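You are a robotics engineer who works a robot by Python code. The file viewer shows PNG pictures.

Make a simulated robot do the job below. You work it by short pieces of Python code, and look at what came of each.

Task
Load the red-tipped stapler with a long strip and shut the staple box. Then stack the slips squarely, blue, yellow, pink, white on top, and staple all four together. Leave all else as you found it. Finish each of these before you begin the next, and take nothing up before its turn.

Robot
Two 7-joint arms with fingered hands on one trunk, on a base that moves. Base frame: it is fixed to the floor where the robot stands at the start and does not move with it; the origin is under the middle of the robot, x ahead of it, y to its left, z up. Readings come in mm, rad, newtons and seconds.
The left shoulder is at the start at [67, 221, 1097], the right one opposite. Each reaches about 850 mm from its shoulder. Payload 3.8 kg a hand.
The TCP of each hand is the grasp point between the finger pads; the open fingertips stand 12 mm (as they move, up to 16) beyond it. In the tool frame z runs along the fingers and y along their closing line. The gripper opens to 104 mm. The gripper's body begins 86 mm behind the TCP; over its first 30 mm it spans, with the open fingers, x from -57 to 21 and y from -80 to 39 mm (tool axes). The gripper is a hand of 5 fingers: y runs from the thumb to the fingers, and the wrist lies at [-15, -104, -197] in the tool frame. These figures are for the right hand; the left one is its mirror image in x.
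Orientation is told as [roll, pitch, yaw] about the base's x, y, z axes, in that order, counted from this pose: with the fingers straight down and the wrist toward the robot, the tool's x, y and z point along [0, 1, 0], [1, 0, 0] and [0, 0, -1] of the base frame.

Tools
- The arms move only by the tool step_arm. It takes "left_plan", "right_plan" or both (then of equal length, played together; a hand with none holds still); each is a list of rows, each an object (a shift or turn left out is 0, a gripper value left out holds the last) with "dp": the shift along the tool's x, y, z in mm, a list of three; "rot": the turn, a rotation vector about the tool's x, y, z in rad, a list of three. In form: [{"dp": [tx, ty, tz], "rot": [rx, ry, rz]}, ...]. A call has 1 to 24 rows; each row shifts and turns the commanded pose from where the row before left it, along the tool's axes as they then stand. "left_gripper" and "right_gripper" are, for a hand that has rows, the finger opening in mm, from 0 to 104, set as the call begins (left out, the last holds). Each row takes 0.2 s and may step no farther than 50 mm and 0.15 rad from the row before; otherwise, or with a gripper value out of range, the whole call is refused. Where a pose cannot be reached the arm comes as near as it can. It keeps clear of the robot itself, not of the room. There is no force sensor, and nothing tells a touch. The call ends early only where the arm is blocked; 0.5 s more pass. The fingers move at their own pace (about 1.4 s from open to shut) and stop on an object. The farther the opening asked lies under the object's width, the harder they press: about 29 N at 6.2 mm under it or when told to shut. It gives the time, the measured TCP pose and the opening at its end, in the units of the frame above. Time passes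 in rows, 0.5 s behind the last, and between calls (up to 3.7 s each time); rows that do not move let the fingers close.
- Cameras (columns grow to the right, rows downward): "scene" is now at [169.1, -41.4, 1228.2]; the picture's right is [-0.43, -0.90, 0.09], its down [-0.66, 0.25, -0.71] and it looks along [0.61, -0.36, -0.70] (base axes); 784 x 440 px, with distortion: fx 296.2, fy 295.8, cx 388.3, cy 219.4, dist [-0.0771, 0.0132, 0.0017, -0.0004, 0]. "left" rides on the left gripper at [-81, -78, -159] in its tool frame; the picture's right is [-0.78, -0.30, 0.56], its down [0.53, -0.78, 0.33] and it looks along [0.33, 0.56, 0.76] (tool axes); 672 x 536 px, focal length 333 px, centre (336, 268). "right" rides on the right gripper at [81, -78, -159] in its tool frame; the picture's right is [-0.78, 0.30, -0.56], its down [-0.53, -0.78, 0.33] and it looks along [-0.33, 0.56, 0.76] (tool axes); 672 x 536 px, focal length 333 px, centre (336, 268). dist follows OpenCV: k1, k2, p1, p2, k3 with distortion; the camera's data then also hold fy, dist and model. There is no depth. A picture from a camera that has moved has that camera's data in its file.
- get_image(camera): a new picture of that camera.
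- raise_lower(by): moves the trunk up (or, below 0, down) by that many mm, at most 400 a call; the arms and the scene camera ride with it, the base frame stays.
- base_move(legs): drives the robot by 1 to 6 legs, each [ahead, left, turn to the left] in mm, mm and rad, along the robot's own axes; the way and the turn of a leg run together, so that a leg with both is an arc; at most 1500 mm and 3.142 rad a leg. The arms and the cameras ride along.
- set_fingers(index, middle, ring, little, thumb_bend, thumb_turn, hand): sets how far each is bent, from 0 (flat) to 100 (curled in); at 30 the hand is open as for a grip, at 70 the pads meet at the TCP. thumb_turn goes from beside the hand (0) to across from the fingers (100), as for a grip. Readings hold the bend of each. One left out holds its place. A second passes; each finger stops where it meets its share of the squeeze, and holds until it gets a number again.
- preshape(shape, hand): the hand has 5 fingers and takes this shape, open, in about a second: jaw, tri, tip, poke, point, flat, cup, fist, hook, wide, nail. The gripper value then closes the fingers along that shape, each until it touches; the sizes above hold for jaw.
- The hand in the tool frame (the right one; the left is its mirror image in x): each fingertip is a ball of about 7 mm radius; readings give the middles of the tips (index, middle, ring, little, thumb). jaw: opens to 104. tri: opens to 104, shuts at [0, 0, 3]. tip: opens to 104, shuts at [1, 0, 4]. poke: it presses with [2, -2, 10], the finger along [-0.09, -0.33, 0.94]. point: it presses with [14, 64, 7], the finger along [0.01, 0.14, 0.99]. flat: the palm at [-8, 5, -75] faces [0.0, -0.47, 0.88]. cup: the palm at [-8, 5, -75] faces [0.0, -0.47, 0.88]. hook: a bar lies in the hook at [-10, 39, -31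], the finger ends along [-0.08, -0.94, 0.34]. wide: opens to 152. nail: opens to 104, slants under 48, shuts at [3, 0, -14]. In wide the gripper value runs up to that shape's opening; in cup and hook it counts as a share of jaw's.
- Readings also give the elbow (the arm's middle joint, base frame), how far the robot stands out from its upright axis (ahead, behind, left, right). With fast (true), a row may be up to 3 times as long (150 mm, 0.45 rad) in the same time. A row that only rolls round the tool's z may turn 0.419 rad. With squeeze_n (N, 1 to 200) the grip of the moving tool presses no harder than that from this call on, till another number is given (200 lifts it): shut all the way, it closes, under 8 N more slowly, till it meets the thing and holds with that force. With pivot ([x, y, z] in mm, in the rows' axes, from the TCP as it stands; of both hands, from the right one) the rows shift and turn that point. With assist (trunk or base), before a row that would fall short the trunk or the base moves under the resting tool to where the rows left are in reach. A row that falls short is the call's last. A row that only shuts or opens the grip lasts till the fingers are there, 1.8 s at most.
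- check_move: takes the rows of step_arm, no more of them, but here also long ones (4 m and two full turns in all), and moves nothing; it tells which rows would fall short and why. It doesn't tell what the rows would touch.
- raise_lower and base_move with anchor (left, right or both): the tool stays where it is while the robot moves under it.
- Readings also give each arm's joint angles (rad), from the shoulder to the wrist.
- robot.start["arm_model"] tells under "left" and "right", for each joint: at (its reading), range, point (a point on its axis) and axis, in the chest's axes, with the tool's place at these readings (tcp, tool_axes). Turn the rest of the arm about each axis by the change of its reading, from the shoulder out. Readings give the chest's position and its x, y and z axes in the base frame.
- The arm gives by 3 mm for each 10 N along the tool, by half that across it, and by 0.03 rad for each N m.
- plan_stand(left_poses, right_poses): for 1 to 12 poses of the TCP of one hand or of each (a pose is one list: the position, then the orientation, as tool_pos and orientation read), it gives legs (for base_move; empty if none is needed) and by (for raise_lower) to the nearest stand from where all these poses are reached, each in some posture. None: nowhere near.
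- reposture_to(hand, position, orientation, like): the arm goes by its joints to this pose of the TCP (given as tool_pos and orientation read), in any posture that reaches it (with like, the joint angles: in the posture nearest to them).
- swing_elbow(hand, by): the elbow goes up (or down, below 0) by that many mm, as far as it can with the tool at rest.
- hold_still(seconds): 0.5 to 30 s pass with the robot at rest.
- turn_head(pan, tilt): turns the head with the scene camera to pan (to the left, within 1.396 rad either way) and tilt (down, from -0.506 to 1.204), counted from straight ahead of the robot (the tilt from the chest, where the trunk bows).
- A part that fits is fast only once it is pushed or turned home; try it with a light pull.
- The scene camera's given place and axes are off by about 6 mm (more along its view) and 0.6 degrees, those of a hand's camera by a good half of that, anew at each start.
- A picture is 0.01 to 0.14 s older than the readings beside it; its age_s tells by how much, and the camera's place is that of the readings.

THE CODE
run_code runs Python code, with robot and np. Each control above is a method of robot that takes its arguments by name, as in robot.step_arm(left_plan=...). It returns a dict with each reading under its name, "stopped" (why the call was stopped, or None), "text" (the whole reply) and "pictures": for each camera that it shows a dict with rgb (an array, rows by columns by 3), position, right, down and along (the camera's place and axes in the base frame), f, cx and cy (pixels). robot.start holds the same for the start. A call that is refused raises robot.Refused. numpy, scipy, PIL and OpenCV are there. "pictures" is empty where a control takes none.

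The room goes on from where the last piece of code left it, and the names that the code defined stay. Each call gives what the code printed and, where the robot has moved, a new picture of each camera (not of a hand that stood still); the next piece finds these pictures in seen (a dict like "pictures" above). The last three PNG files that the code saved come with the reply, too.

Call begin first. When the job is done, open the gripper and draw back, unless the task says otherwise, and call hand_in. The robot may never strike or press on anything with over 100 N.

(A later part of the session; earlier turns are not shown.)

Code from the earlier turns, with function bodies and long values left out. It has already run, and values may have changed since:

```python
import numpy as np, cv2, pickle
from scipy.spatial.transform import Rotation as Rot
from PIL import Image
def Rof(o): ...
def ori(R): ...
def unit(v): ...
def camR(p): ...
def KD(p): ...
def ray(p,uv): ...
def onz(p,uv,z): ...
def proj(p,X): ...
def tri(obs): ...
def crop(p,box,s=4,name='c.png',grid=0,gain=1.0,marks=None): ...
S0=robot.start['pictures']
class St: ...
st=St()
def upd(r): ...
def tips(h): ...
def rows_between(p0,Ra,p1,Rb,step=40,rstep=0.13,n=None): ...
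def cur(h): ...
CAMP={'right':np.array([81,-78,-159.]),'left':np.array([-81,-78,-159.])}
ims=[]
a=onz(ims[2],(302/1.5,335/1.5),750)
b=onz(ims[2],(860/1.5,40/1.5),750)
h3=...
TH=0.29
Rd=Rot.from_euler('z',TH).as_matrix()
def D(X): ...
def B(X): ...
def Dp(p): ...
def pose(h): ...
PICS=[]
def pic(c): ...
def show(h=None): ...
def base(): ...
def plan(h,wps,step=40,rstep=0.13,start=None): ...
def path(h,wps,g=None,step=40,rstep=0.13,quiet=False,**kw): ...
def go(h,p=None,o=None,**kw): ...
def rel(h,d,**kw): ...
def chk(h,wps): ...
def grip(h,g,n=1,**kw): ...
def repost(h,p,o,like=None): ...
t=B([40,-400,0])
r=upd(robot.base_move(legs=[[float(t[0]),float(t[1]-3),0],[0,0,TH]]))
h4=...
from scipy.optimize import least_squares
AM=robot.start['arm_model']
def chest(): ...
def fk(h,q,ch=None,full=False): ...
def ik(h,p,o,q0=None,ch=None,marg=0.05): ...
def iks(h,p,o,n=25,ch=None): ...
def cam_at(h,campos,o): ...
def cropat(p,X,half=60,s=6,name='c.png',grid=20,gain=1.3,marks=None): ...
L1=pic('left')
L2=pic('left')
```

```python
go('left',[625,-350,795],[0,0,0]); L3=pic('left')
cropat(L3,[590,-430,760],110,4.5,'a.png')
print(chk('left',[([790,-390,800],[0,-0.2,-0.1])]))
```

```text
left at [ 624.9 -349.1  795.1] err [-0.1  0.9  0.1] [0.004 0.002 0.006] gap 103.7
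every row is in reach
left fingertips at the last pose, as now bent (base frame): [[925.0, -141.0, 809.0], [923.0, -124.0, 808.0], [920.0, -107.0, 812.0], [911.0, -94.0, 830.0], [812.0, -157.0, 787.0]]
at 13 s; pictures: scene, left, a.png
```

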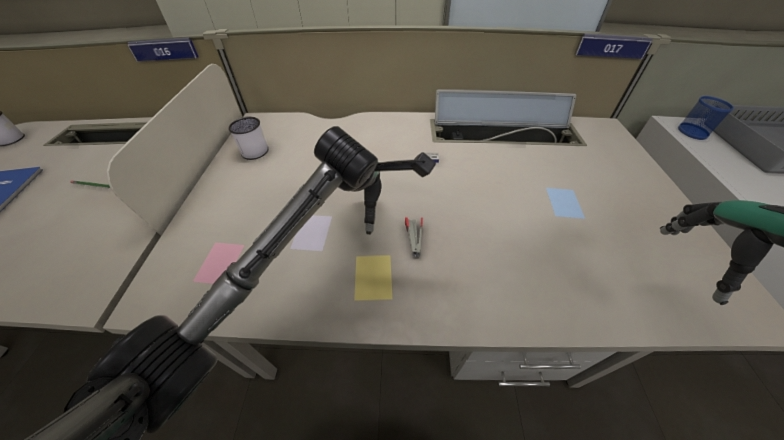

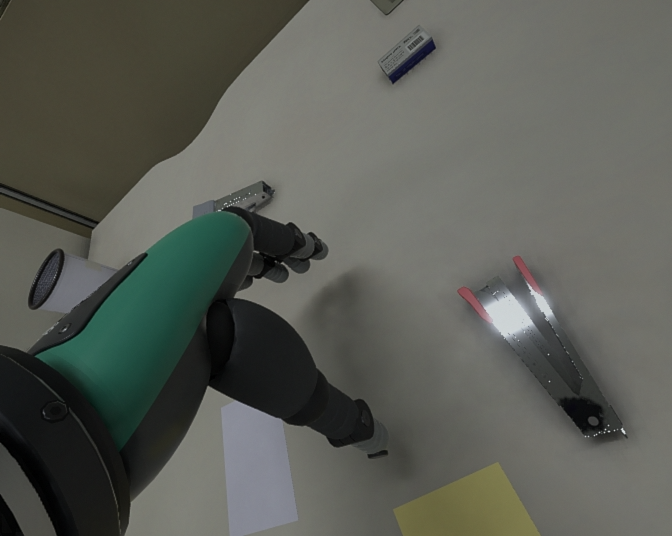

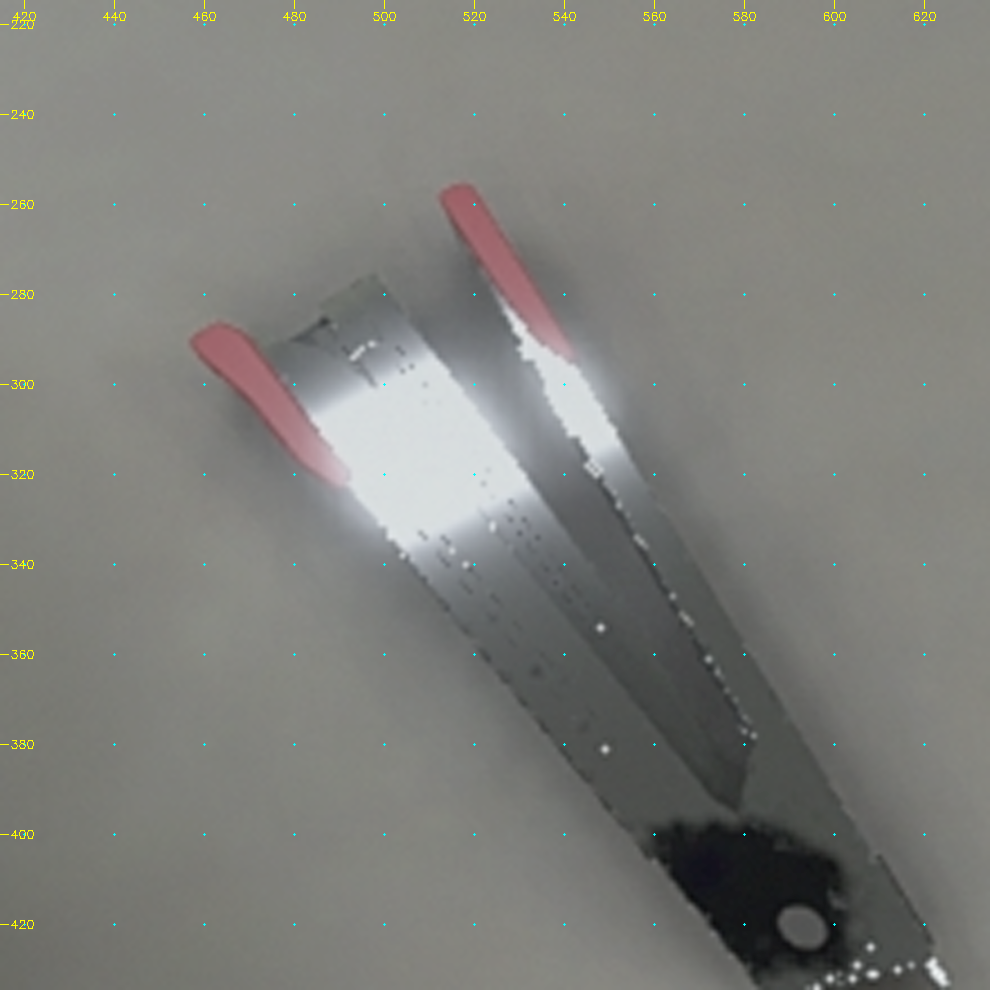

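```python
h5=r'''
def ortho(p,c,half=60,s=8,name='o.png',grid=10,gain=1.3,marks=None,ax=None):
    """view of plane through c; default: u up, v left. ax=(right,up) unit vectors"""
    c=np.array(c,float); hw,hh=(half,half) if np.isscalar(half) else half
    W,H=int(2*hw*s),int(2*hh*s)
    a,b=(np.array([0,-1.,0]),np.array([1.,0,0])) if ax is None else (np.array(ax[0],float),np.array(ax[1],float))
    I,J=np.meshgrid((np.arange(W)-W/2)/s,(H/2-np.arange(H))/s)
    X=c+I[...,None]*a+J[...,None]*b
    Xc=(X-p['position'])@camR(p); x=Xc[...,0]/Xc[...,2]; y=Xc[...,1]/Xc[...,2]
    K,Dd=KD(p); r2=x*x+y*y; k=1+Dd[0]*r2+Dd[1]*r2*r2
    xd=x*k+2*Dd[2]*x*y+Dd[3]*(r2+2*x*x); yd=y*k+Dd[2]*(r2+2*y*y)+2*Dd[3]*x*y
    im=cv2.remap(p['rgb'],(K[0,0]*xd+K[0,2]).astype(np.float32),(K[1,1]*yd+K[1,2]).astype(np.float32),cv2.INTER_CUBIC)
    if gain!=1: im=(255*(im/255.)**(1/gain)).clip(0,255).astype(np.uint8)
    if grid:
        if ax is None:
            vs=np.arange(np.ceil((c[1]-hw)/grid)*grid,c[1]+hw,grid); us=np.arange(np.ceil((c[0]-hh)/grid)*grid,c[0]+hh,grid)
            xs=[(W/2-(v-c[1])*s,v) for v in vs]; ys=[(H/2-(u-c[0])*s,u) for u in us]
        else:
            xs=[(W/2+v*s,v) for v in np.arange(-(hw//grid)*grid,hw,grid)]; ys=[(H/2-u*s,u) for u in np.arange(-(hh//grid)*grid,hh,grid)]
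        for x,v in xs:
            cv2.putText(im,'%d'%v,(int(x)-14,12),0,0.4,(255,255,0),1)
            for y,u in ys: cv2.circle(im,(int(round(x)),int(round(y))),1,(0,255,255),-1)
        for y,u in ys: cv2.putText(im,'%d'%u,(2,int(y)+4),0,0.4,(255,255,0),1)
    if marks is not None:
        for m in np.atleast_2d(marks):
            o=p['position']; n=np.cross(a,b); d=m-o; q=o+d*((c-o)@n)/(d@n)-c
            cv2.drawMarker(im,(int(round(W/2+q@a*s)),int(round(H/2-q@b*s))),(0,255,0),cv2.MARKER_CROSS,11,1)
    if name: Image.fromarray(im).save(name)
    return im
def sheet(ims,name='s.png',cols=None):
    cols=cols or len(ims); H=max(i.shape[0] for i in ims); W=max(i.shape[1] for i in ims)
    rows=(len(ims)+cols-1)//cols; o=np.zeros((H*rows,W*cols,3),np.uint8)
    for k,i in enumerate(ims): o[k//cols*H:k//cols*H+i.shape[0],k%cols*W:k%cols*W+i.shape[1]]=i
    Image.fromarray(o).save(name)
'''
exec(h5); open('h5.py','w').write(h5)
path('left',[([700,-380,830],None),([790,-400,810],[0,-0.2,-0.1])]); L4=pic('left')
cropat(L4,[835,-478,760],60,8,'a.png')
show('left')
```

```text
left at [ 792.1 -397.   809.8] err [ 2.1  3.  -0.2] [ 0.005  0.001 -0.002] gap 103.7
left [ 792.1 -397.   809.8] [ 0.005 -0.198 -0.103] gap 103.7 jaw q [ 1.24 -0.04 -0.8   0.84  0.23 -0.95  0.58] elb [ 367. -209.  964.]
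at 14 s; pictures: scene, left, a.png
```

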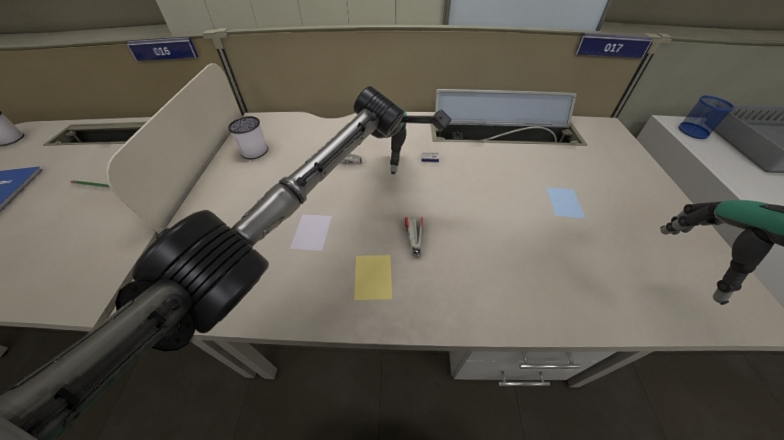

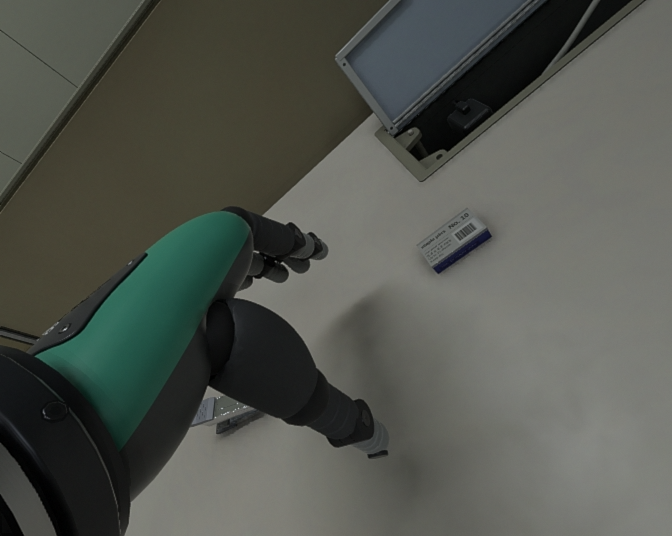

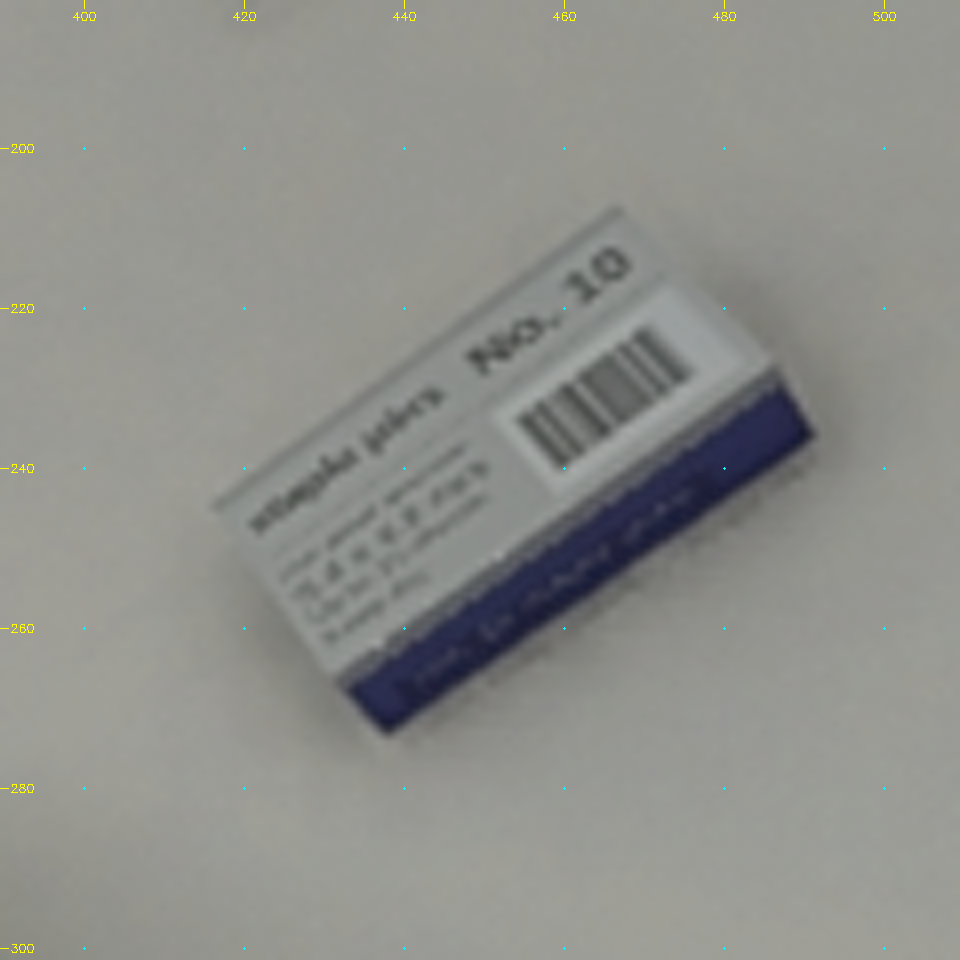

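```python
print(chk('left',[([780,-400,830],[0,-0.2,-0.1]),([770,-440,830],[0,-0.4,-1.2])]))
print(chk('right',[([400,-800,900],[0,-0.5,1.0]),([330,-740,900],[0,-0.7,2.0])]))
for o in [[0,0,0],[0,0,0.5],[0,0,1.0],[0,0,1.57],[0,-0.5,0.8]]:
    print(o); 
    for s in iks('right',[560,-450,770],o)[:4]: print('  ',s)
```

```text
left hand would fall short: row 3 (row 3: the arm is stretched; short by 4.0 mm and 0.122 rad; the last pose is in reach with the trunk moved by -150.0 mm; with assist the robot looks for a place from which the rows are in reach)
left fingertips at the last pose, as now bent (base frame): [[892.0, -246.0, 850.0], [906.0, -237.0, 849.0], [919.0, -226.0, 853.0], [925.0, -209.0, 870.0], [830.0, -157.0, 805.0]]
every row is in reach
right fingertips at the last pose, as now bent (base frame): [[494.0, -583.0, 935.0], [506.0, -571.0, 935.0], [521.0, -561.0, 938.0], [541.0, -562.0, 951.0], [558.0, -647.0, 861.0]]
[0, 0, 0]
   (np.float64(0.47), array([ 0.84,  0.51, -0.95,  1.95,  0.27, -1.54,  1.02]), array([ 290., -740.,  892.]))
   (np.float64(0.45), array([ 0.74,  0.43, -0.84,  1.95,  0.19, -1.56,  0.92]), array([ 273., -722.,  871.]))
   (np.float64(0.42), array([ 0.55,  0.24, -0.62,  1.95, -0.  , -1.58,  0.68]), array([ 236., -672.,  834.]))
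   (np.float64(0.14), array([ 2.2 ,  0.33, -2.43,  1.95, -2.25,  0.87, -1.15]), array([ 382., -693., 1193.]))
[0, 0, 0.5]
   (np.float64(0.57), array([ 0.66,  0.48, -0.69,  1.94,  0.49, -1.34,  0.35]), array([ 257., -739.,  868.]))
   (np.float64(0.57), array([ 0.55,  0.33, -0.54,  1.94,  0.38, -1.41,  0.2 ]), array([ 236., -702.,  842.]))
   (np.float64(0.57), array([ 0.8 ,  0.6 , -0.85,  1.94,  0.57, -1.26,  0.48]), array([ 276., -766.,  898.]))
   (np.float64(0.57), array([ 0.78,  0.59, -0.83,  1.94,  0.56, -1.27,  0.47]), array([ 274., -764.,  895.]))
[0, 0, 1.0]
   (np.float64(0.7), array([ 0.76,  0.55, -0.69,  1.81,  0.93, -1.24, -0.22]), array([ 274., -755.,  889.]))
   (np.float64(0.7), array([ 0.83,  0.61, -0.79,  1.81,  0.98, -1.18, -0.18]), array([ 282., -769.,  906.]))
   (np.float64(0.7), array([ 0.78,  0.56, -0.72,  1.81,  0.94, -1.23, -0.21]), array([ 276., -759.,  893.]))
   (np.float64(0.65), array([ 0.66,  0.42, -0.53,  1.81,  0.83, -1.35, -0.32]), array([ 260., -724.,  863.]))
[0, 0, 1.57]
   (np.float64(0.67), array([ 0.97,  0.54, -0.83,  1.56,  1.38, -1.33, -0.87]), array([ 314., -750.,  923.]))
   (np.float64(0.61), array([ 0.91,  0.49, -0.73,  1.56,  1.3 , -1.4 , -0.88]), array([ 308., -738.,  908.]))
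   (np.float64(0.58), array([ 0.89,  0.47, -0.7 ,  1.56,  1.28, -1.42, -0.89]), array([ 306., -733.,  903.]))
   (np.float64(0.58), array([ 0.89,  0.46, -0.69,  1.56,  1.27, -1.43, -0.89]), array([ 305., -732.,  903.]))
[0, -0.5, 0.8]
   (np.float64(0.52), array([ 0.15,  0.14, -0.14,  2.  ,  0.79, -0.96, -0.67]), array([ 131., -661.,  806.]))
   (np.float64(0.52), array([ 0.87,  0.98, -1.18,  2.  ,  0.43, -0.33,  0.61]), array([ 243., -849.,  959.]))
   (np.float64(0.52), array([ 0.15,  0.14, -0.14,  2.  ,  0.79, -0.96, -0.67]), array([ 131., -661.,  806.]))
   (np.float64(0.52), array([ 0.28,  0.55, -0.42,  2.  ,  0.84, -0.68, -0.31]), array([ 164., -765.,  845.]))
at 14 s; pictures: scene
```

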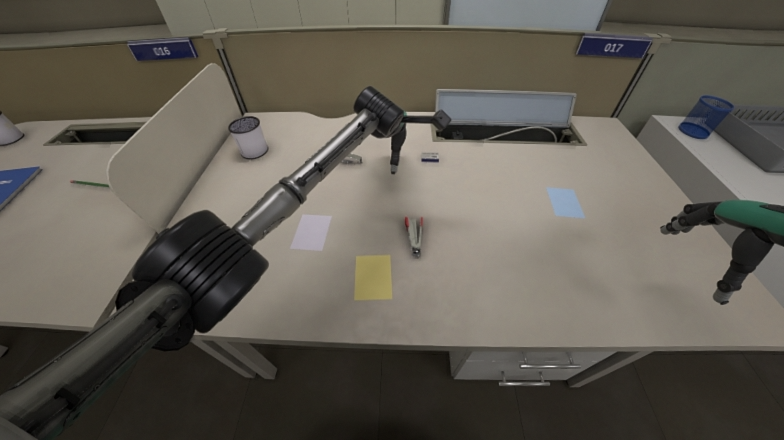

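```python
go('left',[760,-400,830],[0,-0.2,-0.1])
path('right',[([400,-800,900],[0,-0.2,1.0]),([380,-780,900],[0,-0.2,1.8])]); show('right')
R2=pic('right'); crop(R2,(0,0,672,536),1.5,'a.png',50,1.8)
```

```text
left at [ 759.7 -397.3  831. ] err [-0.3  2.7  1. ] [ 0.003 -0.005  0.001] gap 103.7
right at [ 382.7 -781.2  898.8] err [ 2.7 -1.2 -1.2] [-0.001 -0.     0.001] gap 103.6
right [ 382.7 -781.2  898.8] [ 0.    -0.199  1.801] gap 103.6 jaw q [ 0.08  2.24 -0.52  1.81 -0.11  1.36  0.86] elb [ 164. -860. 1260.]
at 19 s; pictures: scene, right, left, a.png
```

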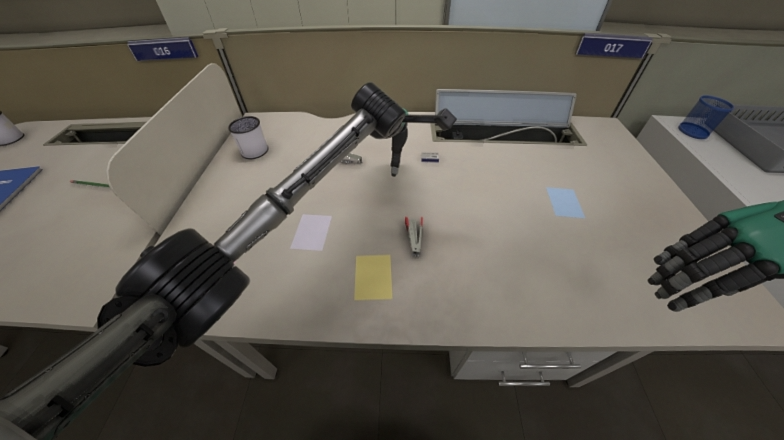

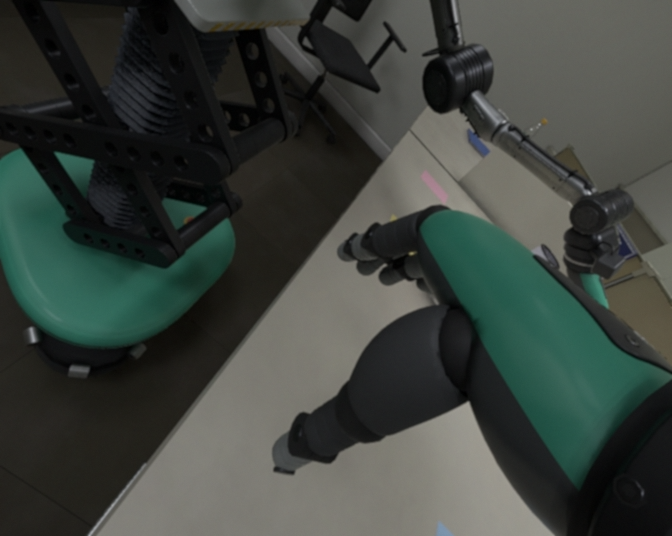

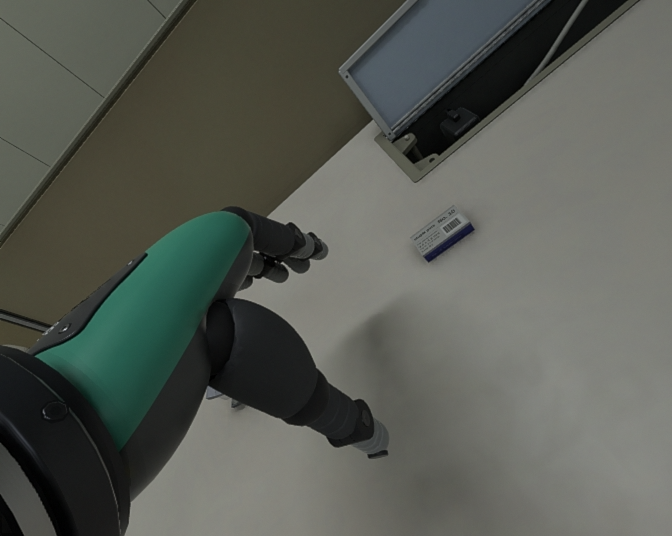

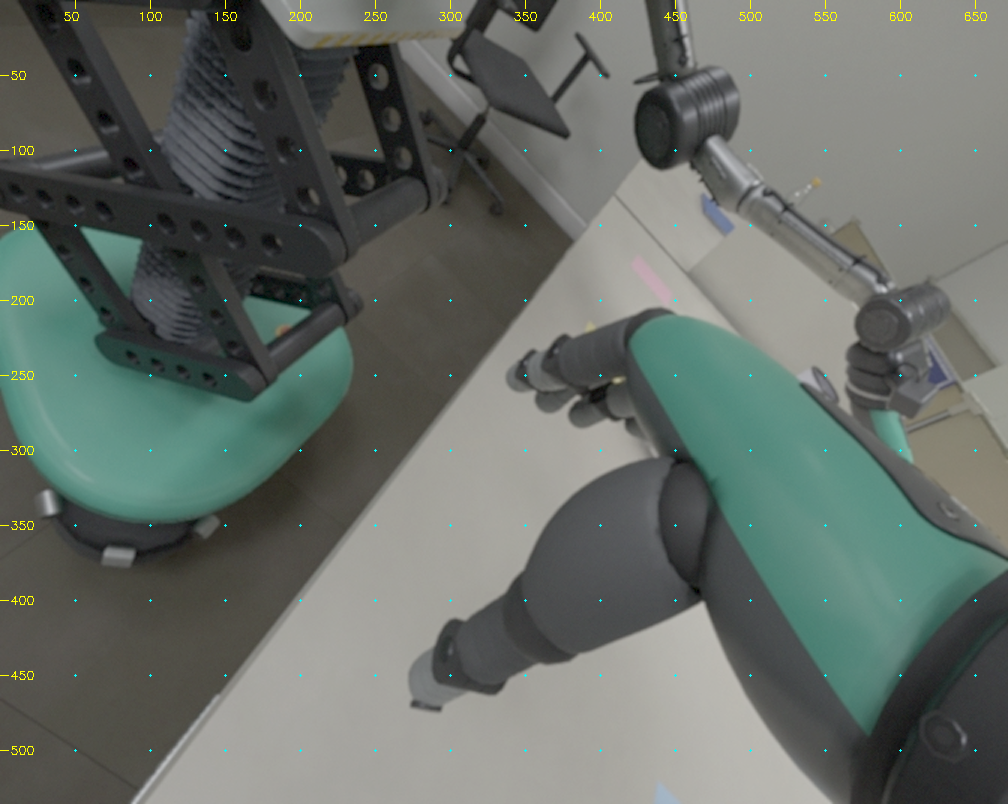

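```python
def symbar(p,uv1,uv2,vc):
    f=lambda x: np.r_[proj(p,[x[0],vc-x[2],x[1]])[0]-uv1,proj(p,[x[0],vc+x[2],x[1]])[0]-uv2]
    s=least_squares(f,[200,600,100]); return s.x,s.fun
print(symbar(R2,(222,165),(285,125),-402))
print(symbar(R2,(165,257),(232,203),-402))
print(symbar(R2,(210,30),(305,20),-402))
print(onz(R2,(80,372),40),onz(R2,(137,352),40))
```

```text
(array([180.73 , 697.023, 105.013]), array([-1.327, -2.577,  1.752,  3.402]))
(array([177.054, 432.546, 117.208]), array([-1.379, -1.95 ,  1.752,  2.478]))
(array([106.121, 847.554, 124.575]), array([-0.053, -3.397,  0.08 ,  5.116]))
[ 190.636 -658.923   40.   ] [ 247.172 -545.995   40.   ]
at 19 s; pictures: none, as the robot has not moved
```

```python
path('right',[([430,-800,930],[0,-0.2,1.0]),([480,-760,930],[0,-0.2,0.4])])
sol=iks('right',[500,-720,930],[0,-0.2,0.4]); 
for s in sol[:6]: print(s)
```

```text
right at [ 480.8 -760.8  930.5] err [ 0.8 -0.8  0.5] [ 0.001 -0.001  0.002] gap 103.6
(np.float64(0.21), array([ 0.22,  0.6 ,  0.5 ,  2.3 ,  1.04, -1.61, -0.16]), array([ 148., -800.,  864.]))
(np.float64(0.21), array([ 0.09,  0.78,  0.52,  2.3 ,  1.15, -1.45, -0.08]), array([ 123., -839.,  897.]))
(np.float64(0.21), array([-0.3 ,  1.11,  0.71,  2.3 ,  1.32, -1.1 ,  0.05]), array([  86., -895.,  987.]))
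(np.float64(0.21), array([-0.92,  1.28,  1.2 ,  2.3 ,  1.44, -0.86,  0.1 ]), array([  73., -913., 1062.]))
(np.float64(0.21), array([-0.37,  1.14,  0.76,  2.3 ,  1.34, -1.07,  0.06]), array([  83., -899.,  998.]))
(np.float64(0.21), array([ 0.16,  0.69,  0.51,  2.3 ,  1.09, -1.53, -0.12]), array([ 136., -820.,  879.]))
at 22 s; pictures: scene, right
```

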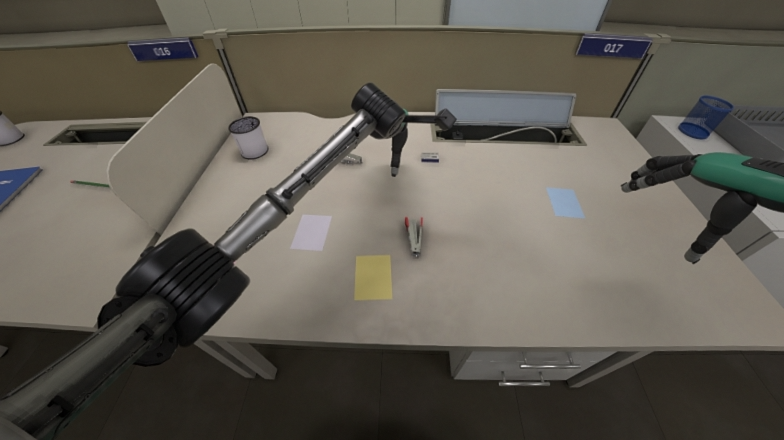

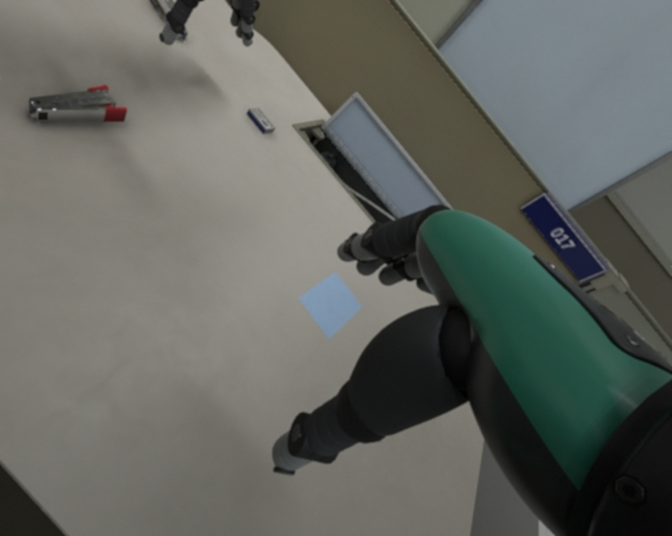

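```python
R3=pic('right')
q,e=ik('right',np.array([520,-700,920.]),[0,-0.2,0.4],[0.5,0.8,-0.3,2.2,0.8,-1.2,0.2]); print(q,e)
repost('right',[520,-700,920],[0,-0.2,0.4],like=q)
go('left',[640,-350,850],[0,-0.2,-0.3])
r=upd(robot.base_move(legs=[[90,-10,-0.02]])); st.cmd={}; print(base()); show()
```

```text
[-0.059  1.089  0.45   2.271  1.213 -1.137  0.097] 0.0041862119816420615
right [ 519.  -700.6  919.9] [-0.004 -0.204  0.393] gap 103.6 jaw q [-0.05  1.07  0.45  2.27  1.2  -1.14  0.1 ] elb [ 114. -887.  966.]
left at [ 640.7 -348.6  850.7] err [0.7 1.4 0.7] [ 0.    -0.002  0.005] gap 103.7
(array([ 133.3, -415.8]), 0.009)
left [ 731.4 -367.8  850.8] [ 0.    -0.197 -0.311] gap 103.7 jaw q [ 0.92  0.43 -0.76  1.82  0.41 -1.27  0.55] elb [391. -82. 903.]
right [ 605.3 -717.4  920.1] [ 0.    -0.2    0.386] gap 103.6 jaw q [-0.05  1.08  0.45  2.27  1.21 -1.14  0.09] elb [ 197. -898.  968.]
at 28 s; pictures: scene, right, left
```

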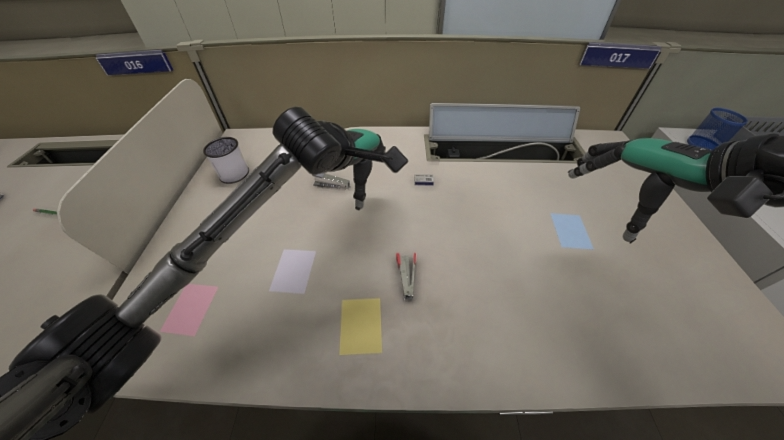

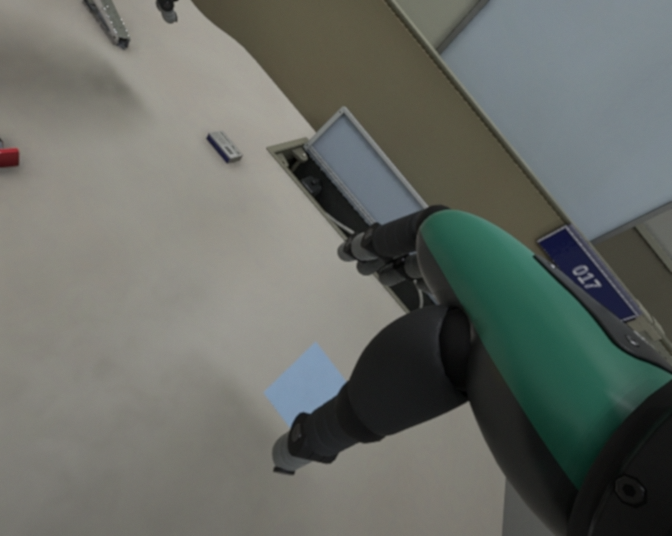

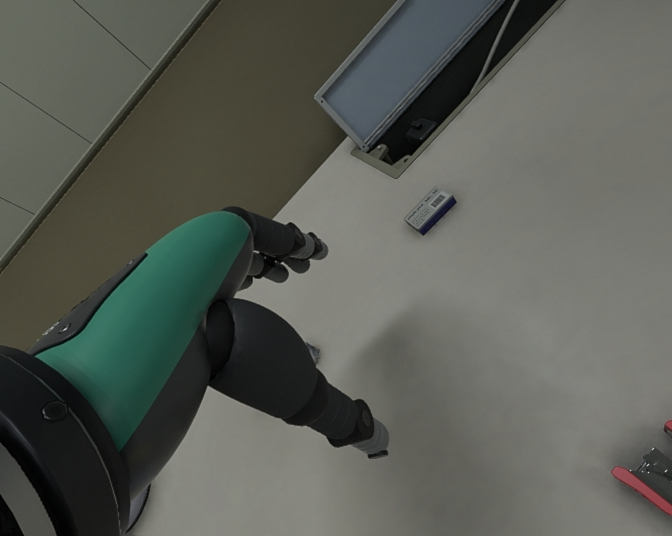

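```python
L5=pic('left'); R4=pic('right'); S2=pic('scene')
w=[([780,-410,830],[0,-0.5,-1.0]),([790,-440,830],[0,-0.6,-1.1])]
print(chk('left',w)); path('left',w); show('left'); L6=pic('left')
cropat(L6,[838,-478,756],50,9,'a.png',gain=1.5)
```

```text
every row is in reach
left fingertips at the last pose, as now bent (base frame): [[911.0, -236.0, 860.0], [925.0, -225.0, 860.0], [936.0, -212.0, 864.0], [938.0, -192.0, 878.0], [849.0, -161.0, 795.0]]
left at [ 789.6 -440.9  829.9] err [-0.4 -0.9 -0.1] [-0.006 -0.002 -0.002] gap 103.7
left [ 789.6 -440.9  829.9] [-0.001 -0.606 -1.101] gap 103.7 jaw q [ 0.99  0.3  -0.7   1.19  1.6  -0.77 -0.99] elb [ 413. -122.  914.]
at 30 s; pictures: scene, left, a.png
```

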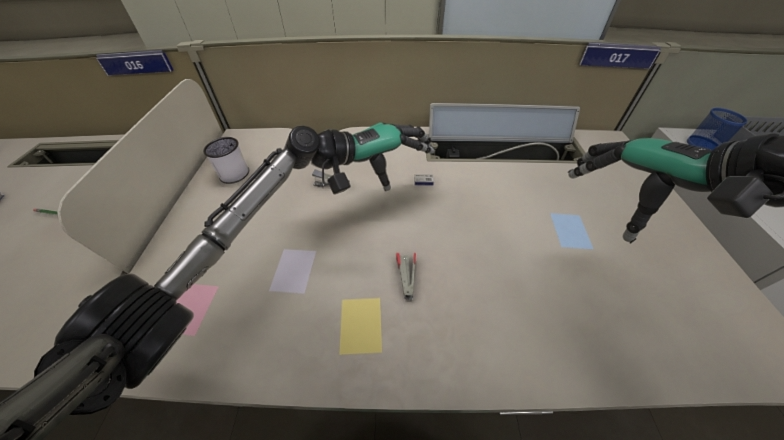

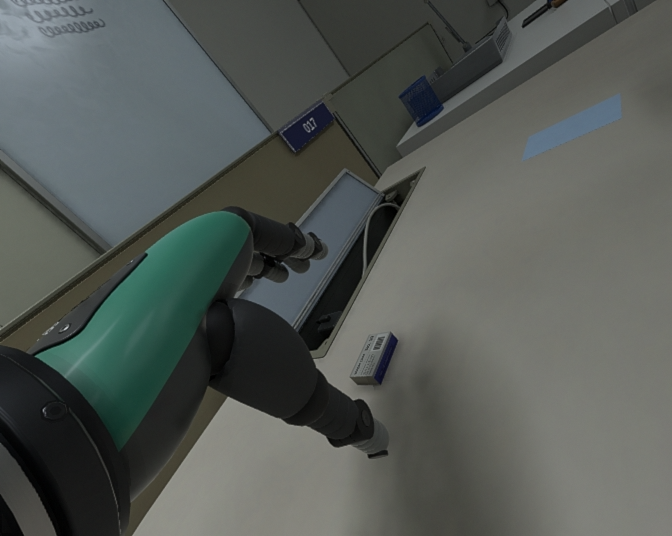

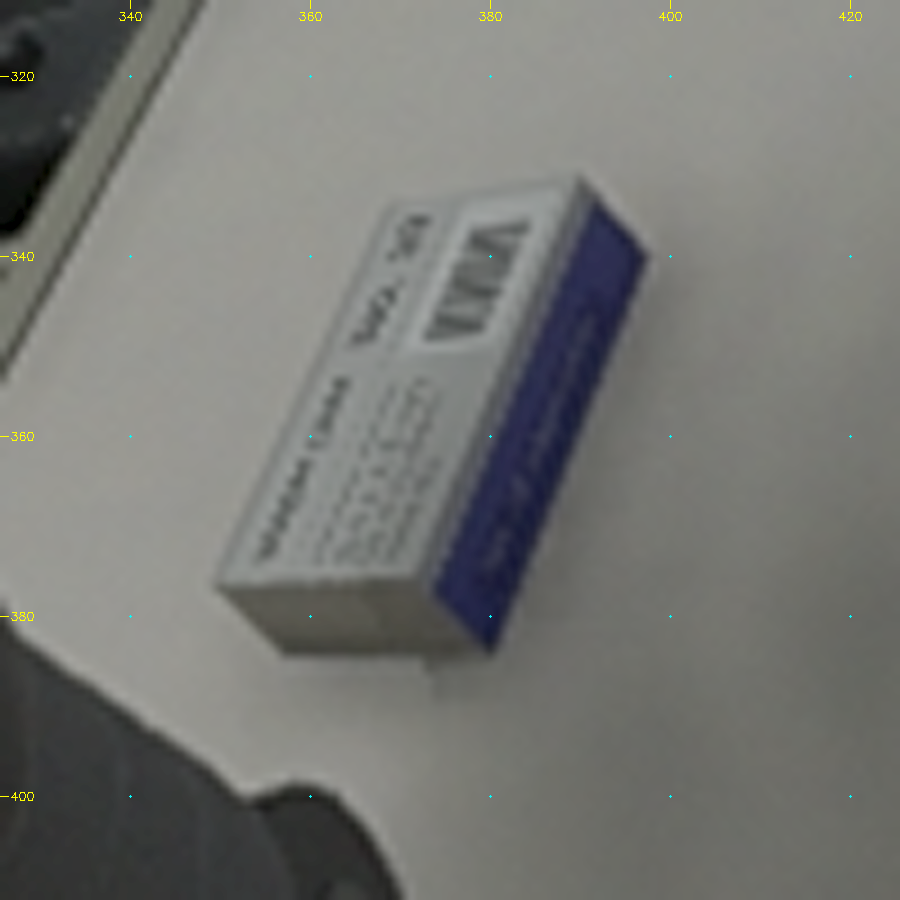

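```python
h6=r'''
ZD=750.
CAMRT={'left':np.array([[-0.776,0.536,0.333],[-0.297,-0.776,0.557],[0.557,0.333,0.761]]),'right':np.array([[-0.775,-0.536,-0.334],[0.297,-0.776,0.556],[-0.558,0.332,0.761]])}
def spheres(h,p,R,tp=None,q=None):
    s=1 if h=='right' else -1
    tp=np.array(st.r[h+'_fingertips'] if tp is None else tp,float)
    L=[np.r_[t,9] for t in tp]+[np.r_[CAMP[h],32],[s*-15,-104,-197,50],[s*-17,-20,-100,45],[s*-17,-55,-145,45],[s*-17,15,-70,35],[s*0,-45,-50,20],[s*35,-95,-180,22]]
    L=np.array(L,float); out=np.c_[p+L[:,:3]@R.T,L[:,3]]
    if q is not None:
        pts=fk(h,q,None,True)[2]; e,w=pts[3],pts[5]
        out=np.vstack([out,np.r_[e,62],np.r_[w,52]]+[np.r_[e+(w-e)*t,32] for t in (.2,.4,.6,.8)])
    return out
def clear(h,p,R,tp=None,q=None):
    S=spheres(h,np.array(p,float),R,tp,q); return (S[:,2]-S[:,3]-ZD)
def findview(h,target,campos,minclear=12,top=4,tp=None):
    target=np.array(target,float);campos=np.array(campos,float);d=unit(target-campos);out=[];ch=chest()
    rg=np.array(AM[h]['range']);Rc=pose(h)[1]
    px=[(520,420),(560,270),(450,300),(480,130),(340,100),(590,440),(580,120)]
    for uv in px:
        if h=='right': uv=(672-uv[0],uv[1])
        t=CAMRT[h]@unit([(uv[0]-336)/333.4,(uv[1]-268)/333.4,1])
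        Ra=Rot.align_vectors([d],[t])[0].as_matrix()
        for a in np.arange(0,6.28,0.2):
            R=Rot.from_rotvec(d*a).as_matrix()@Ra; p=campos-R@CAMP[h]
            if clear(h,p,R,tp).min()<minclear: continue
            ang=np.linalg.norm(Rot.from_matrix(R@Rc.T).as_rotvec())
            if ang>2.0: continue
            q,e=ik(h,p,R,None,ch,0.1)
            if e>1: continue
            c=clear(h,p,R,tp,q).min()
            if c<minclear: continue
            out.append((round(float(np.linalg.norm(q-st.r[h+'_joint angles'])),2),p.round(1),ori(R).round(3),uv,round(float(c)),q.round(2)))
    out.sort(key=lambda x:x[0]); return out[:top]
'''
exec(h6); open('h6.py','w').write(h6)
for s in findview('left',[838,-462,756],[790,-395,800]): print(s)
for s in findview('left',[838,-478,756],[750,-470,800]): print(s)
print(tri([(L6,(380,384)),(L4,(437.8,273.4)),(L5,(423,235))]))
```

```text
(2.74, array([ 922.1, -380. ,  785.8]), array([ 0.918, -0.223, -0.646]), (480, 130), 13, array([ 1.19, -0.2 , -0.77,  0.53, -0.63, -0.65,  0.35]))
(2.74, array([ 929.6, -394.7,  803.5]), array([ 1.067, -0.119, -0.761]), (480, 130), 18, array([ 1.27, -0.25, -0.9 ,  0.41, -0.6 , -0.61,  0.27]))
(3.05, array([ 933.3, -441.4,  859.2]), array([ 1.41 , -0.062, -1.003]), (580, 120), 18, array([ 1.18, -0.25, -0.78,  0.55, -1.06, -0.51,  0.19]))
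(3.07, array([ 933.6, -468.9,  864.8]), array([ 1.513,  0.085, -1.091]), (580, 120), 18, array([ 1.24, -0.3 , -0.88,  0.44, -1.05, -0.46,  0.12]))
(array([ 824.86 , -457.137,  755.427]), [0.7, 1.7, 1.3])
at 30 s; pictures: none, as the robot has not moved
```

```python
CAL=[]
views=[([700,-380,860],[0,-0.3,-0.6]),([600,-330,830],[0,0,-0.3]),([560,-290,810],[0,0.2,0.0]),([580,-230,800],[0.3,0.1,-0.6]),([560,-330,830],[0,0,-1.2]),([600,-180,800],[0,0.1,0.3]),([560,-250,880],[0,0.1,-0.5])]
for p,o in views:
    q,e=ik('left',np.array(p,float),o); c=clear('left',p,Rof(o),None,q).min(); print(e,c,q)
    if e<1 and c>25:
        go('left',p,o); CAL.append(pic('left'))
sheet([c['rgb'] for c in CAL],'a.png',3)
```

```text
0.0013881810414895954 81.41034107648647 [ 0.9    0.606 -0.8    1.946  0.644 -1.039  0.366]
left at [ 697.5 -377.8  858. ] err [-2.5  2.2 -2. ] [-0.002 -0.001 -0.   ] gap 103.7
0.0069600991203880675 66.79999999999995 [ 0.791  0.683 -0.789  2.224  0.541 -1.516  0.723]
left at [ 601.2 -328.4  831.3] err [1.2 1.6 1.3] [ 0.001 -0.004  0.001] gap 103.8
0.0008521472880333981 35.182096789237676 [ 0.726  0.703 -0.739  2.26   0.572 -1.763  0.959]
left at [ 560.  -288.4  809.3] err [ 0.   1.6 -0.7] [-0.001  0.001  0.001] gap 103.8
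0.034639353880561934 30.68929211912598 [ 0.707  1.017 -0.779  2.316  0.625 -1.347  0.327]
left at [ 577.3 -229.   799.2] err [-2.7  1.  -0.8] [ 0.001 -0.003 -0.003] gap 103.8
0.0005885669816119885 66.79999999999995 [ 0.863  0.872 -0.79   2.143  1.257 -1.222 -0.232]
left at [ 559.2 -330.2  829.9] err [-0.8 -0.2 -0.1] [-0.002 -0.001 -0.003] gap 103.8
0.07831197844600192 30.940794265334148 [ 0.645  0.98  -0.633  2.213  0.576 -1.572  1.129]
left at [ 598.7 -178.   798.9] err [-1.3  2.  -1.1] [-0.008  0.002  0.002] gap 103.8
0.0002040185824334254 110.94079426533415 [ 0.809  1.025 -0.585  2.339  1.043 -1.459  0.486]
left at [ 557.6 -248.6  880.3] err [-2.4  1.4  0.3] [-0.006 -0.006 -0.001] gap 103.8
at 42 s; pictures: scene, left
```

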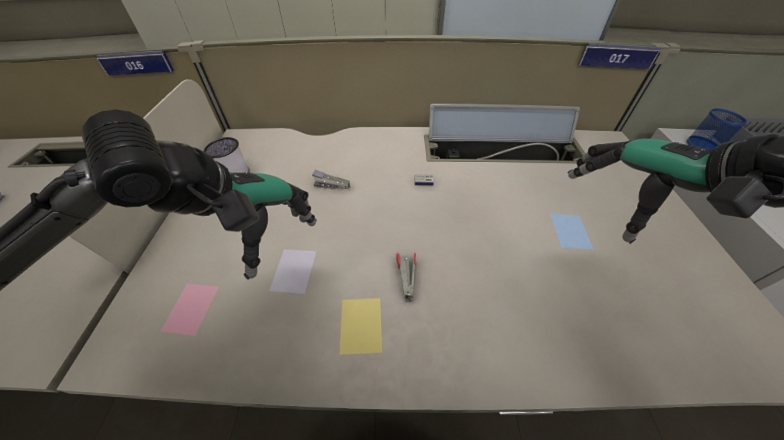

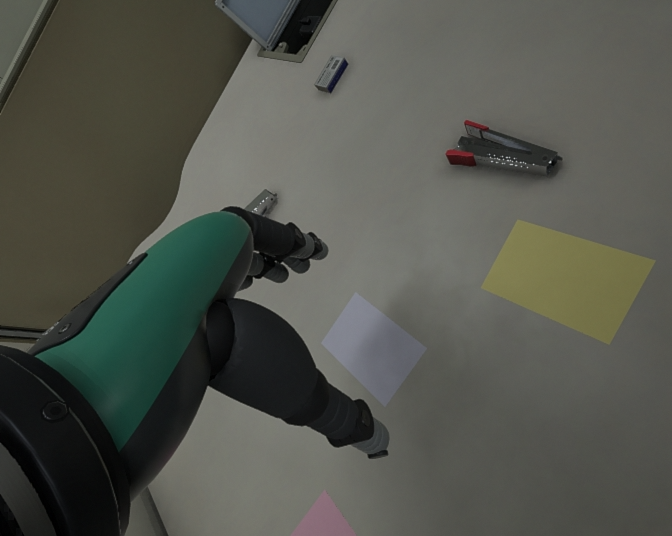

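```python
go('left',[620,-130,900],[0,0,-0.3]); CAL.append(pic('left'))
CAL.append(pic('scene'))
views=[([600,-560,850],[0,0,0.5]),([560,-470,820],[0,0.1,0.6]),([580,-430,830],[0,0.2,0.0]),([570,-380,830],[0,0,1.2]),([620,-400,850],[-0.3,0.1,0.6]),([640,-640,820],[0,0,-0.3]),([700,-780,810],[0,0,0.2])]
for p,o in views:
    q,e=ik('right',np.array(p,float),o); c=clear('right',p,Rof(o),None,q).min(); print(e,c,q)
    if e<1 and c>25:
        go('right',p,o); CAL.append(pic('right'))
sheet([cv2.resize(c['rgb'],(336,268)) for c in CAL],'a.png',4)
```

```text
left at [ 617.9 -129.2  897.8] err [-2.1  0.8 -2.2] [-0.001 -0.007 -0.002] gap 103.8
0.005580891395878306 86.89999999999998 [ 0.682  0.935 -0.545  2.254  0.877 -1.339  0.415]
right at [ 599.9 -561.   849.1] err [-0.1 -1.  -0.9] [-0.004 -0.002 -0.002] gap 103.6
0.002433558752049513 51.010344656867915 [ 0.766  0.663 -0.779  2.237  0.703 -1.529  0.477]
right at [ 558.8 -470.1  819.7] err [-1.2 -0.1 -0.3] [-0.001  0.    -0.004] gap 103.6
0.028496146601699027 55.22050264778329 [ 0.879  0.339 -0.866  2.051  0.42  -1.919  1.005]
right at [ 580.6 -428.4  831.1] err [0.6 1.6 1.1] [-0.004  0.001 -0.002] gap 103.6
0.08871290211451259 66.89999999999998 [ 0.931  0.497 -0.896  2.006  0.993 -1.341 -0.068]
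right at [ 569.5 -380.8  830.6] err [-0.5 -0.8  0.6] [-0.004 -0.005  0.002] gap 103.6
0.0010378312080673874 80.1204743958059 [ 1.074  0.323 -1.034  1.955  0.449 -1.712  0.446]
right at [ 620.7 -401.5  850.2] err [ 0.7 -1.5  0.2] [-0.005 -0.002 -0.   ] gap 103.6
0.000914593858685389 56.89999999999998 [ 0.635  0.863 -0.552  2.159  0.442 -1.598  1.042]
right at [ 640.5 -640.1  821.4] err [ 0.5 -0.1  1.4] [-0.001 -0.002  0.   ] gap 103.6
0.030652222426117606 46.89999999999998 [ 0.6    1.109 -0.377  1.718  1.084 -1.047  0.125]
right at [ 701.3 -780.3  814.5] err [ 1.3 -0.3  4.5] [-0.002 -0.001  0.001] gap 103.7
at 55 s; pictures: scene, right, left, a.png
```

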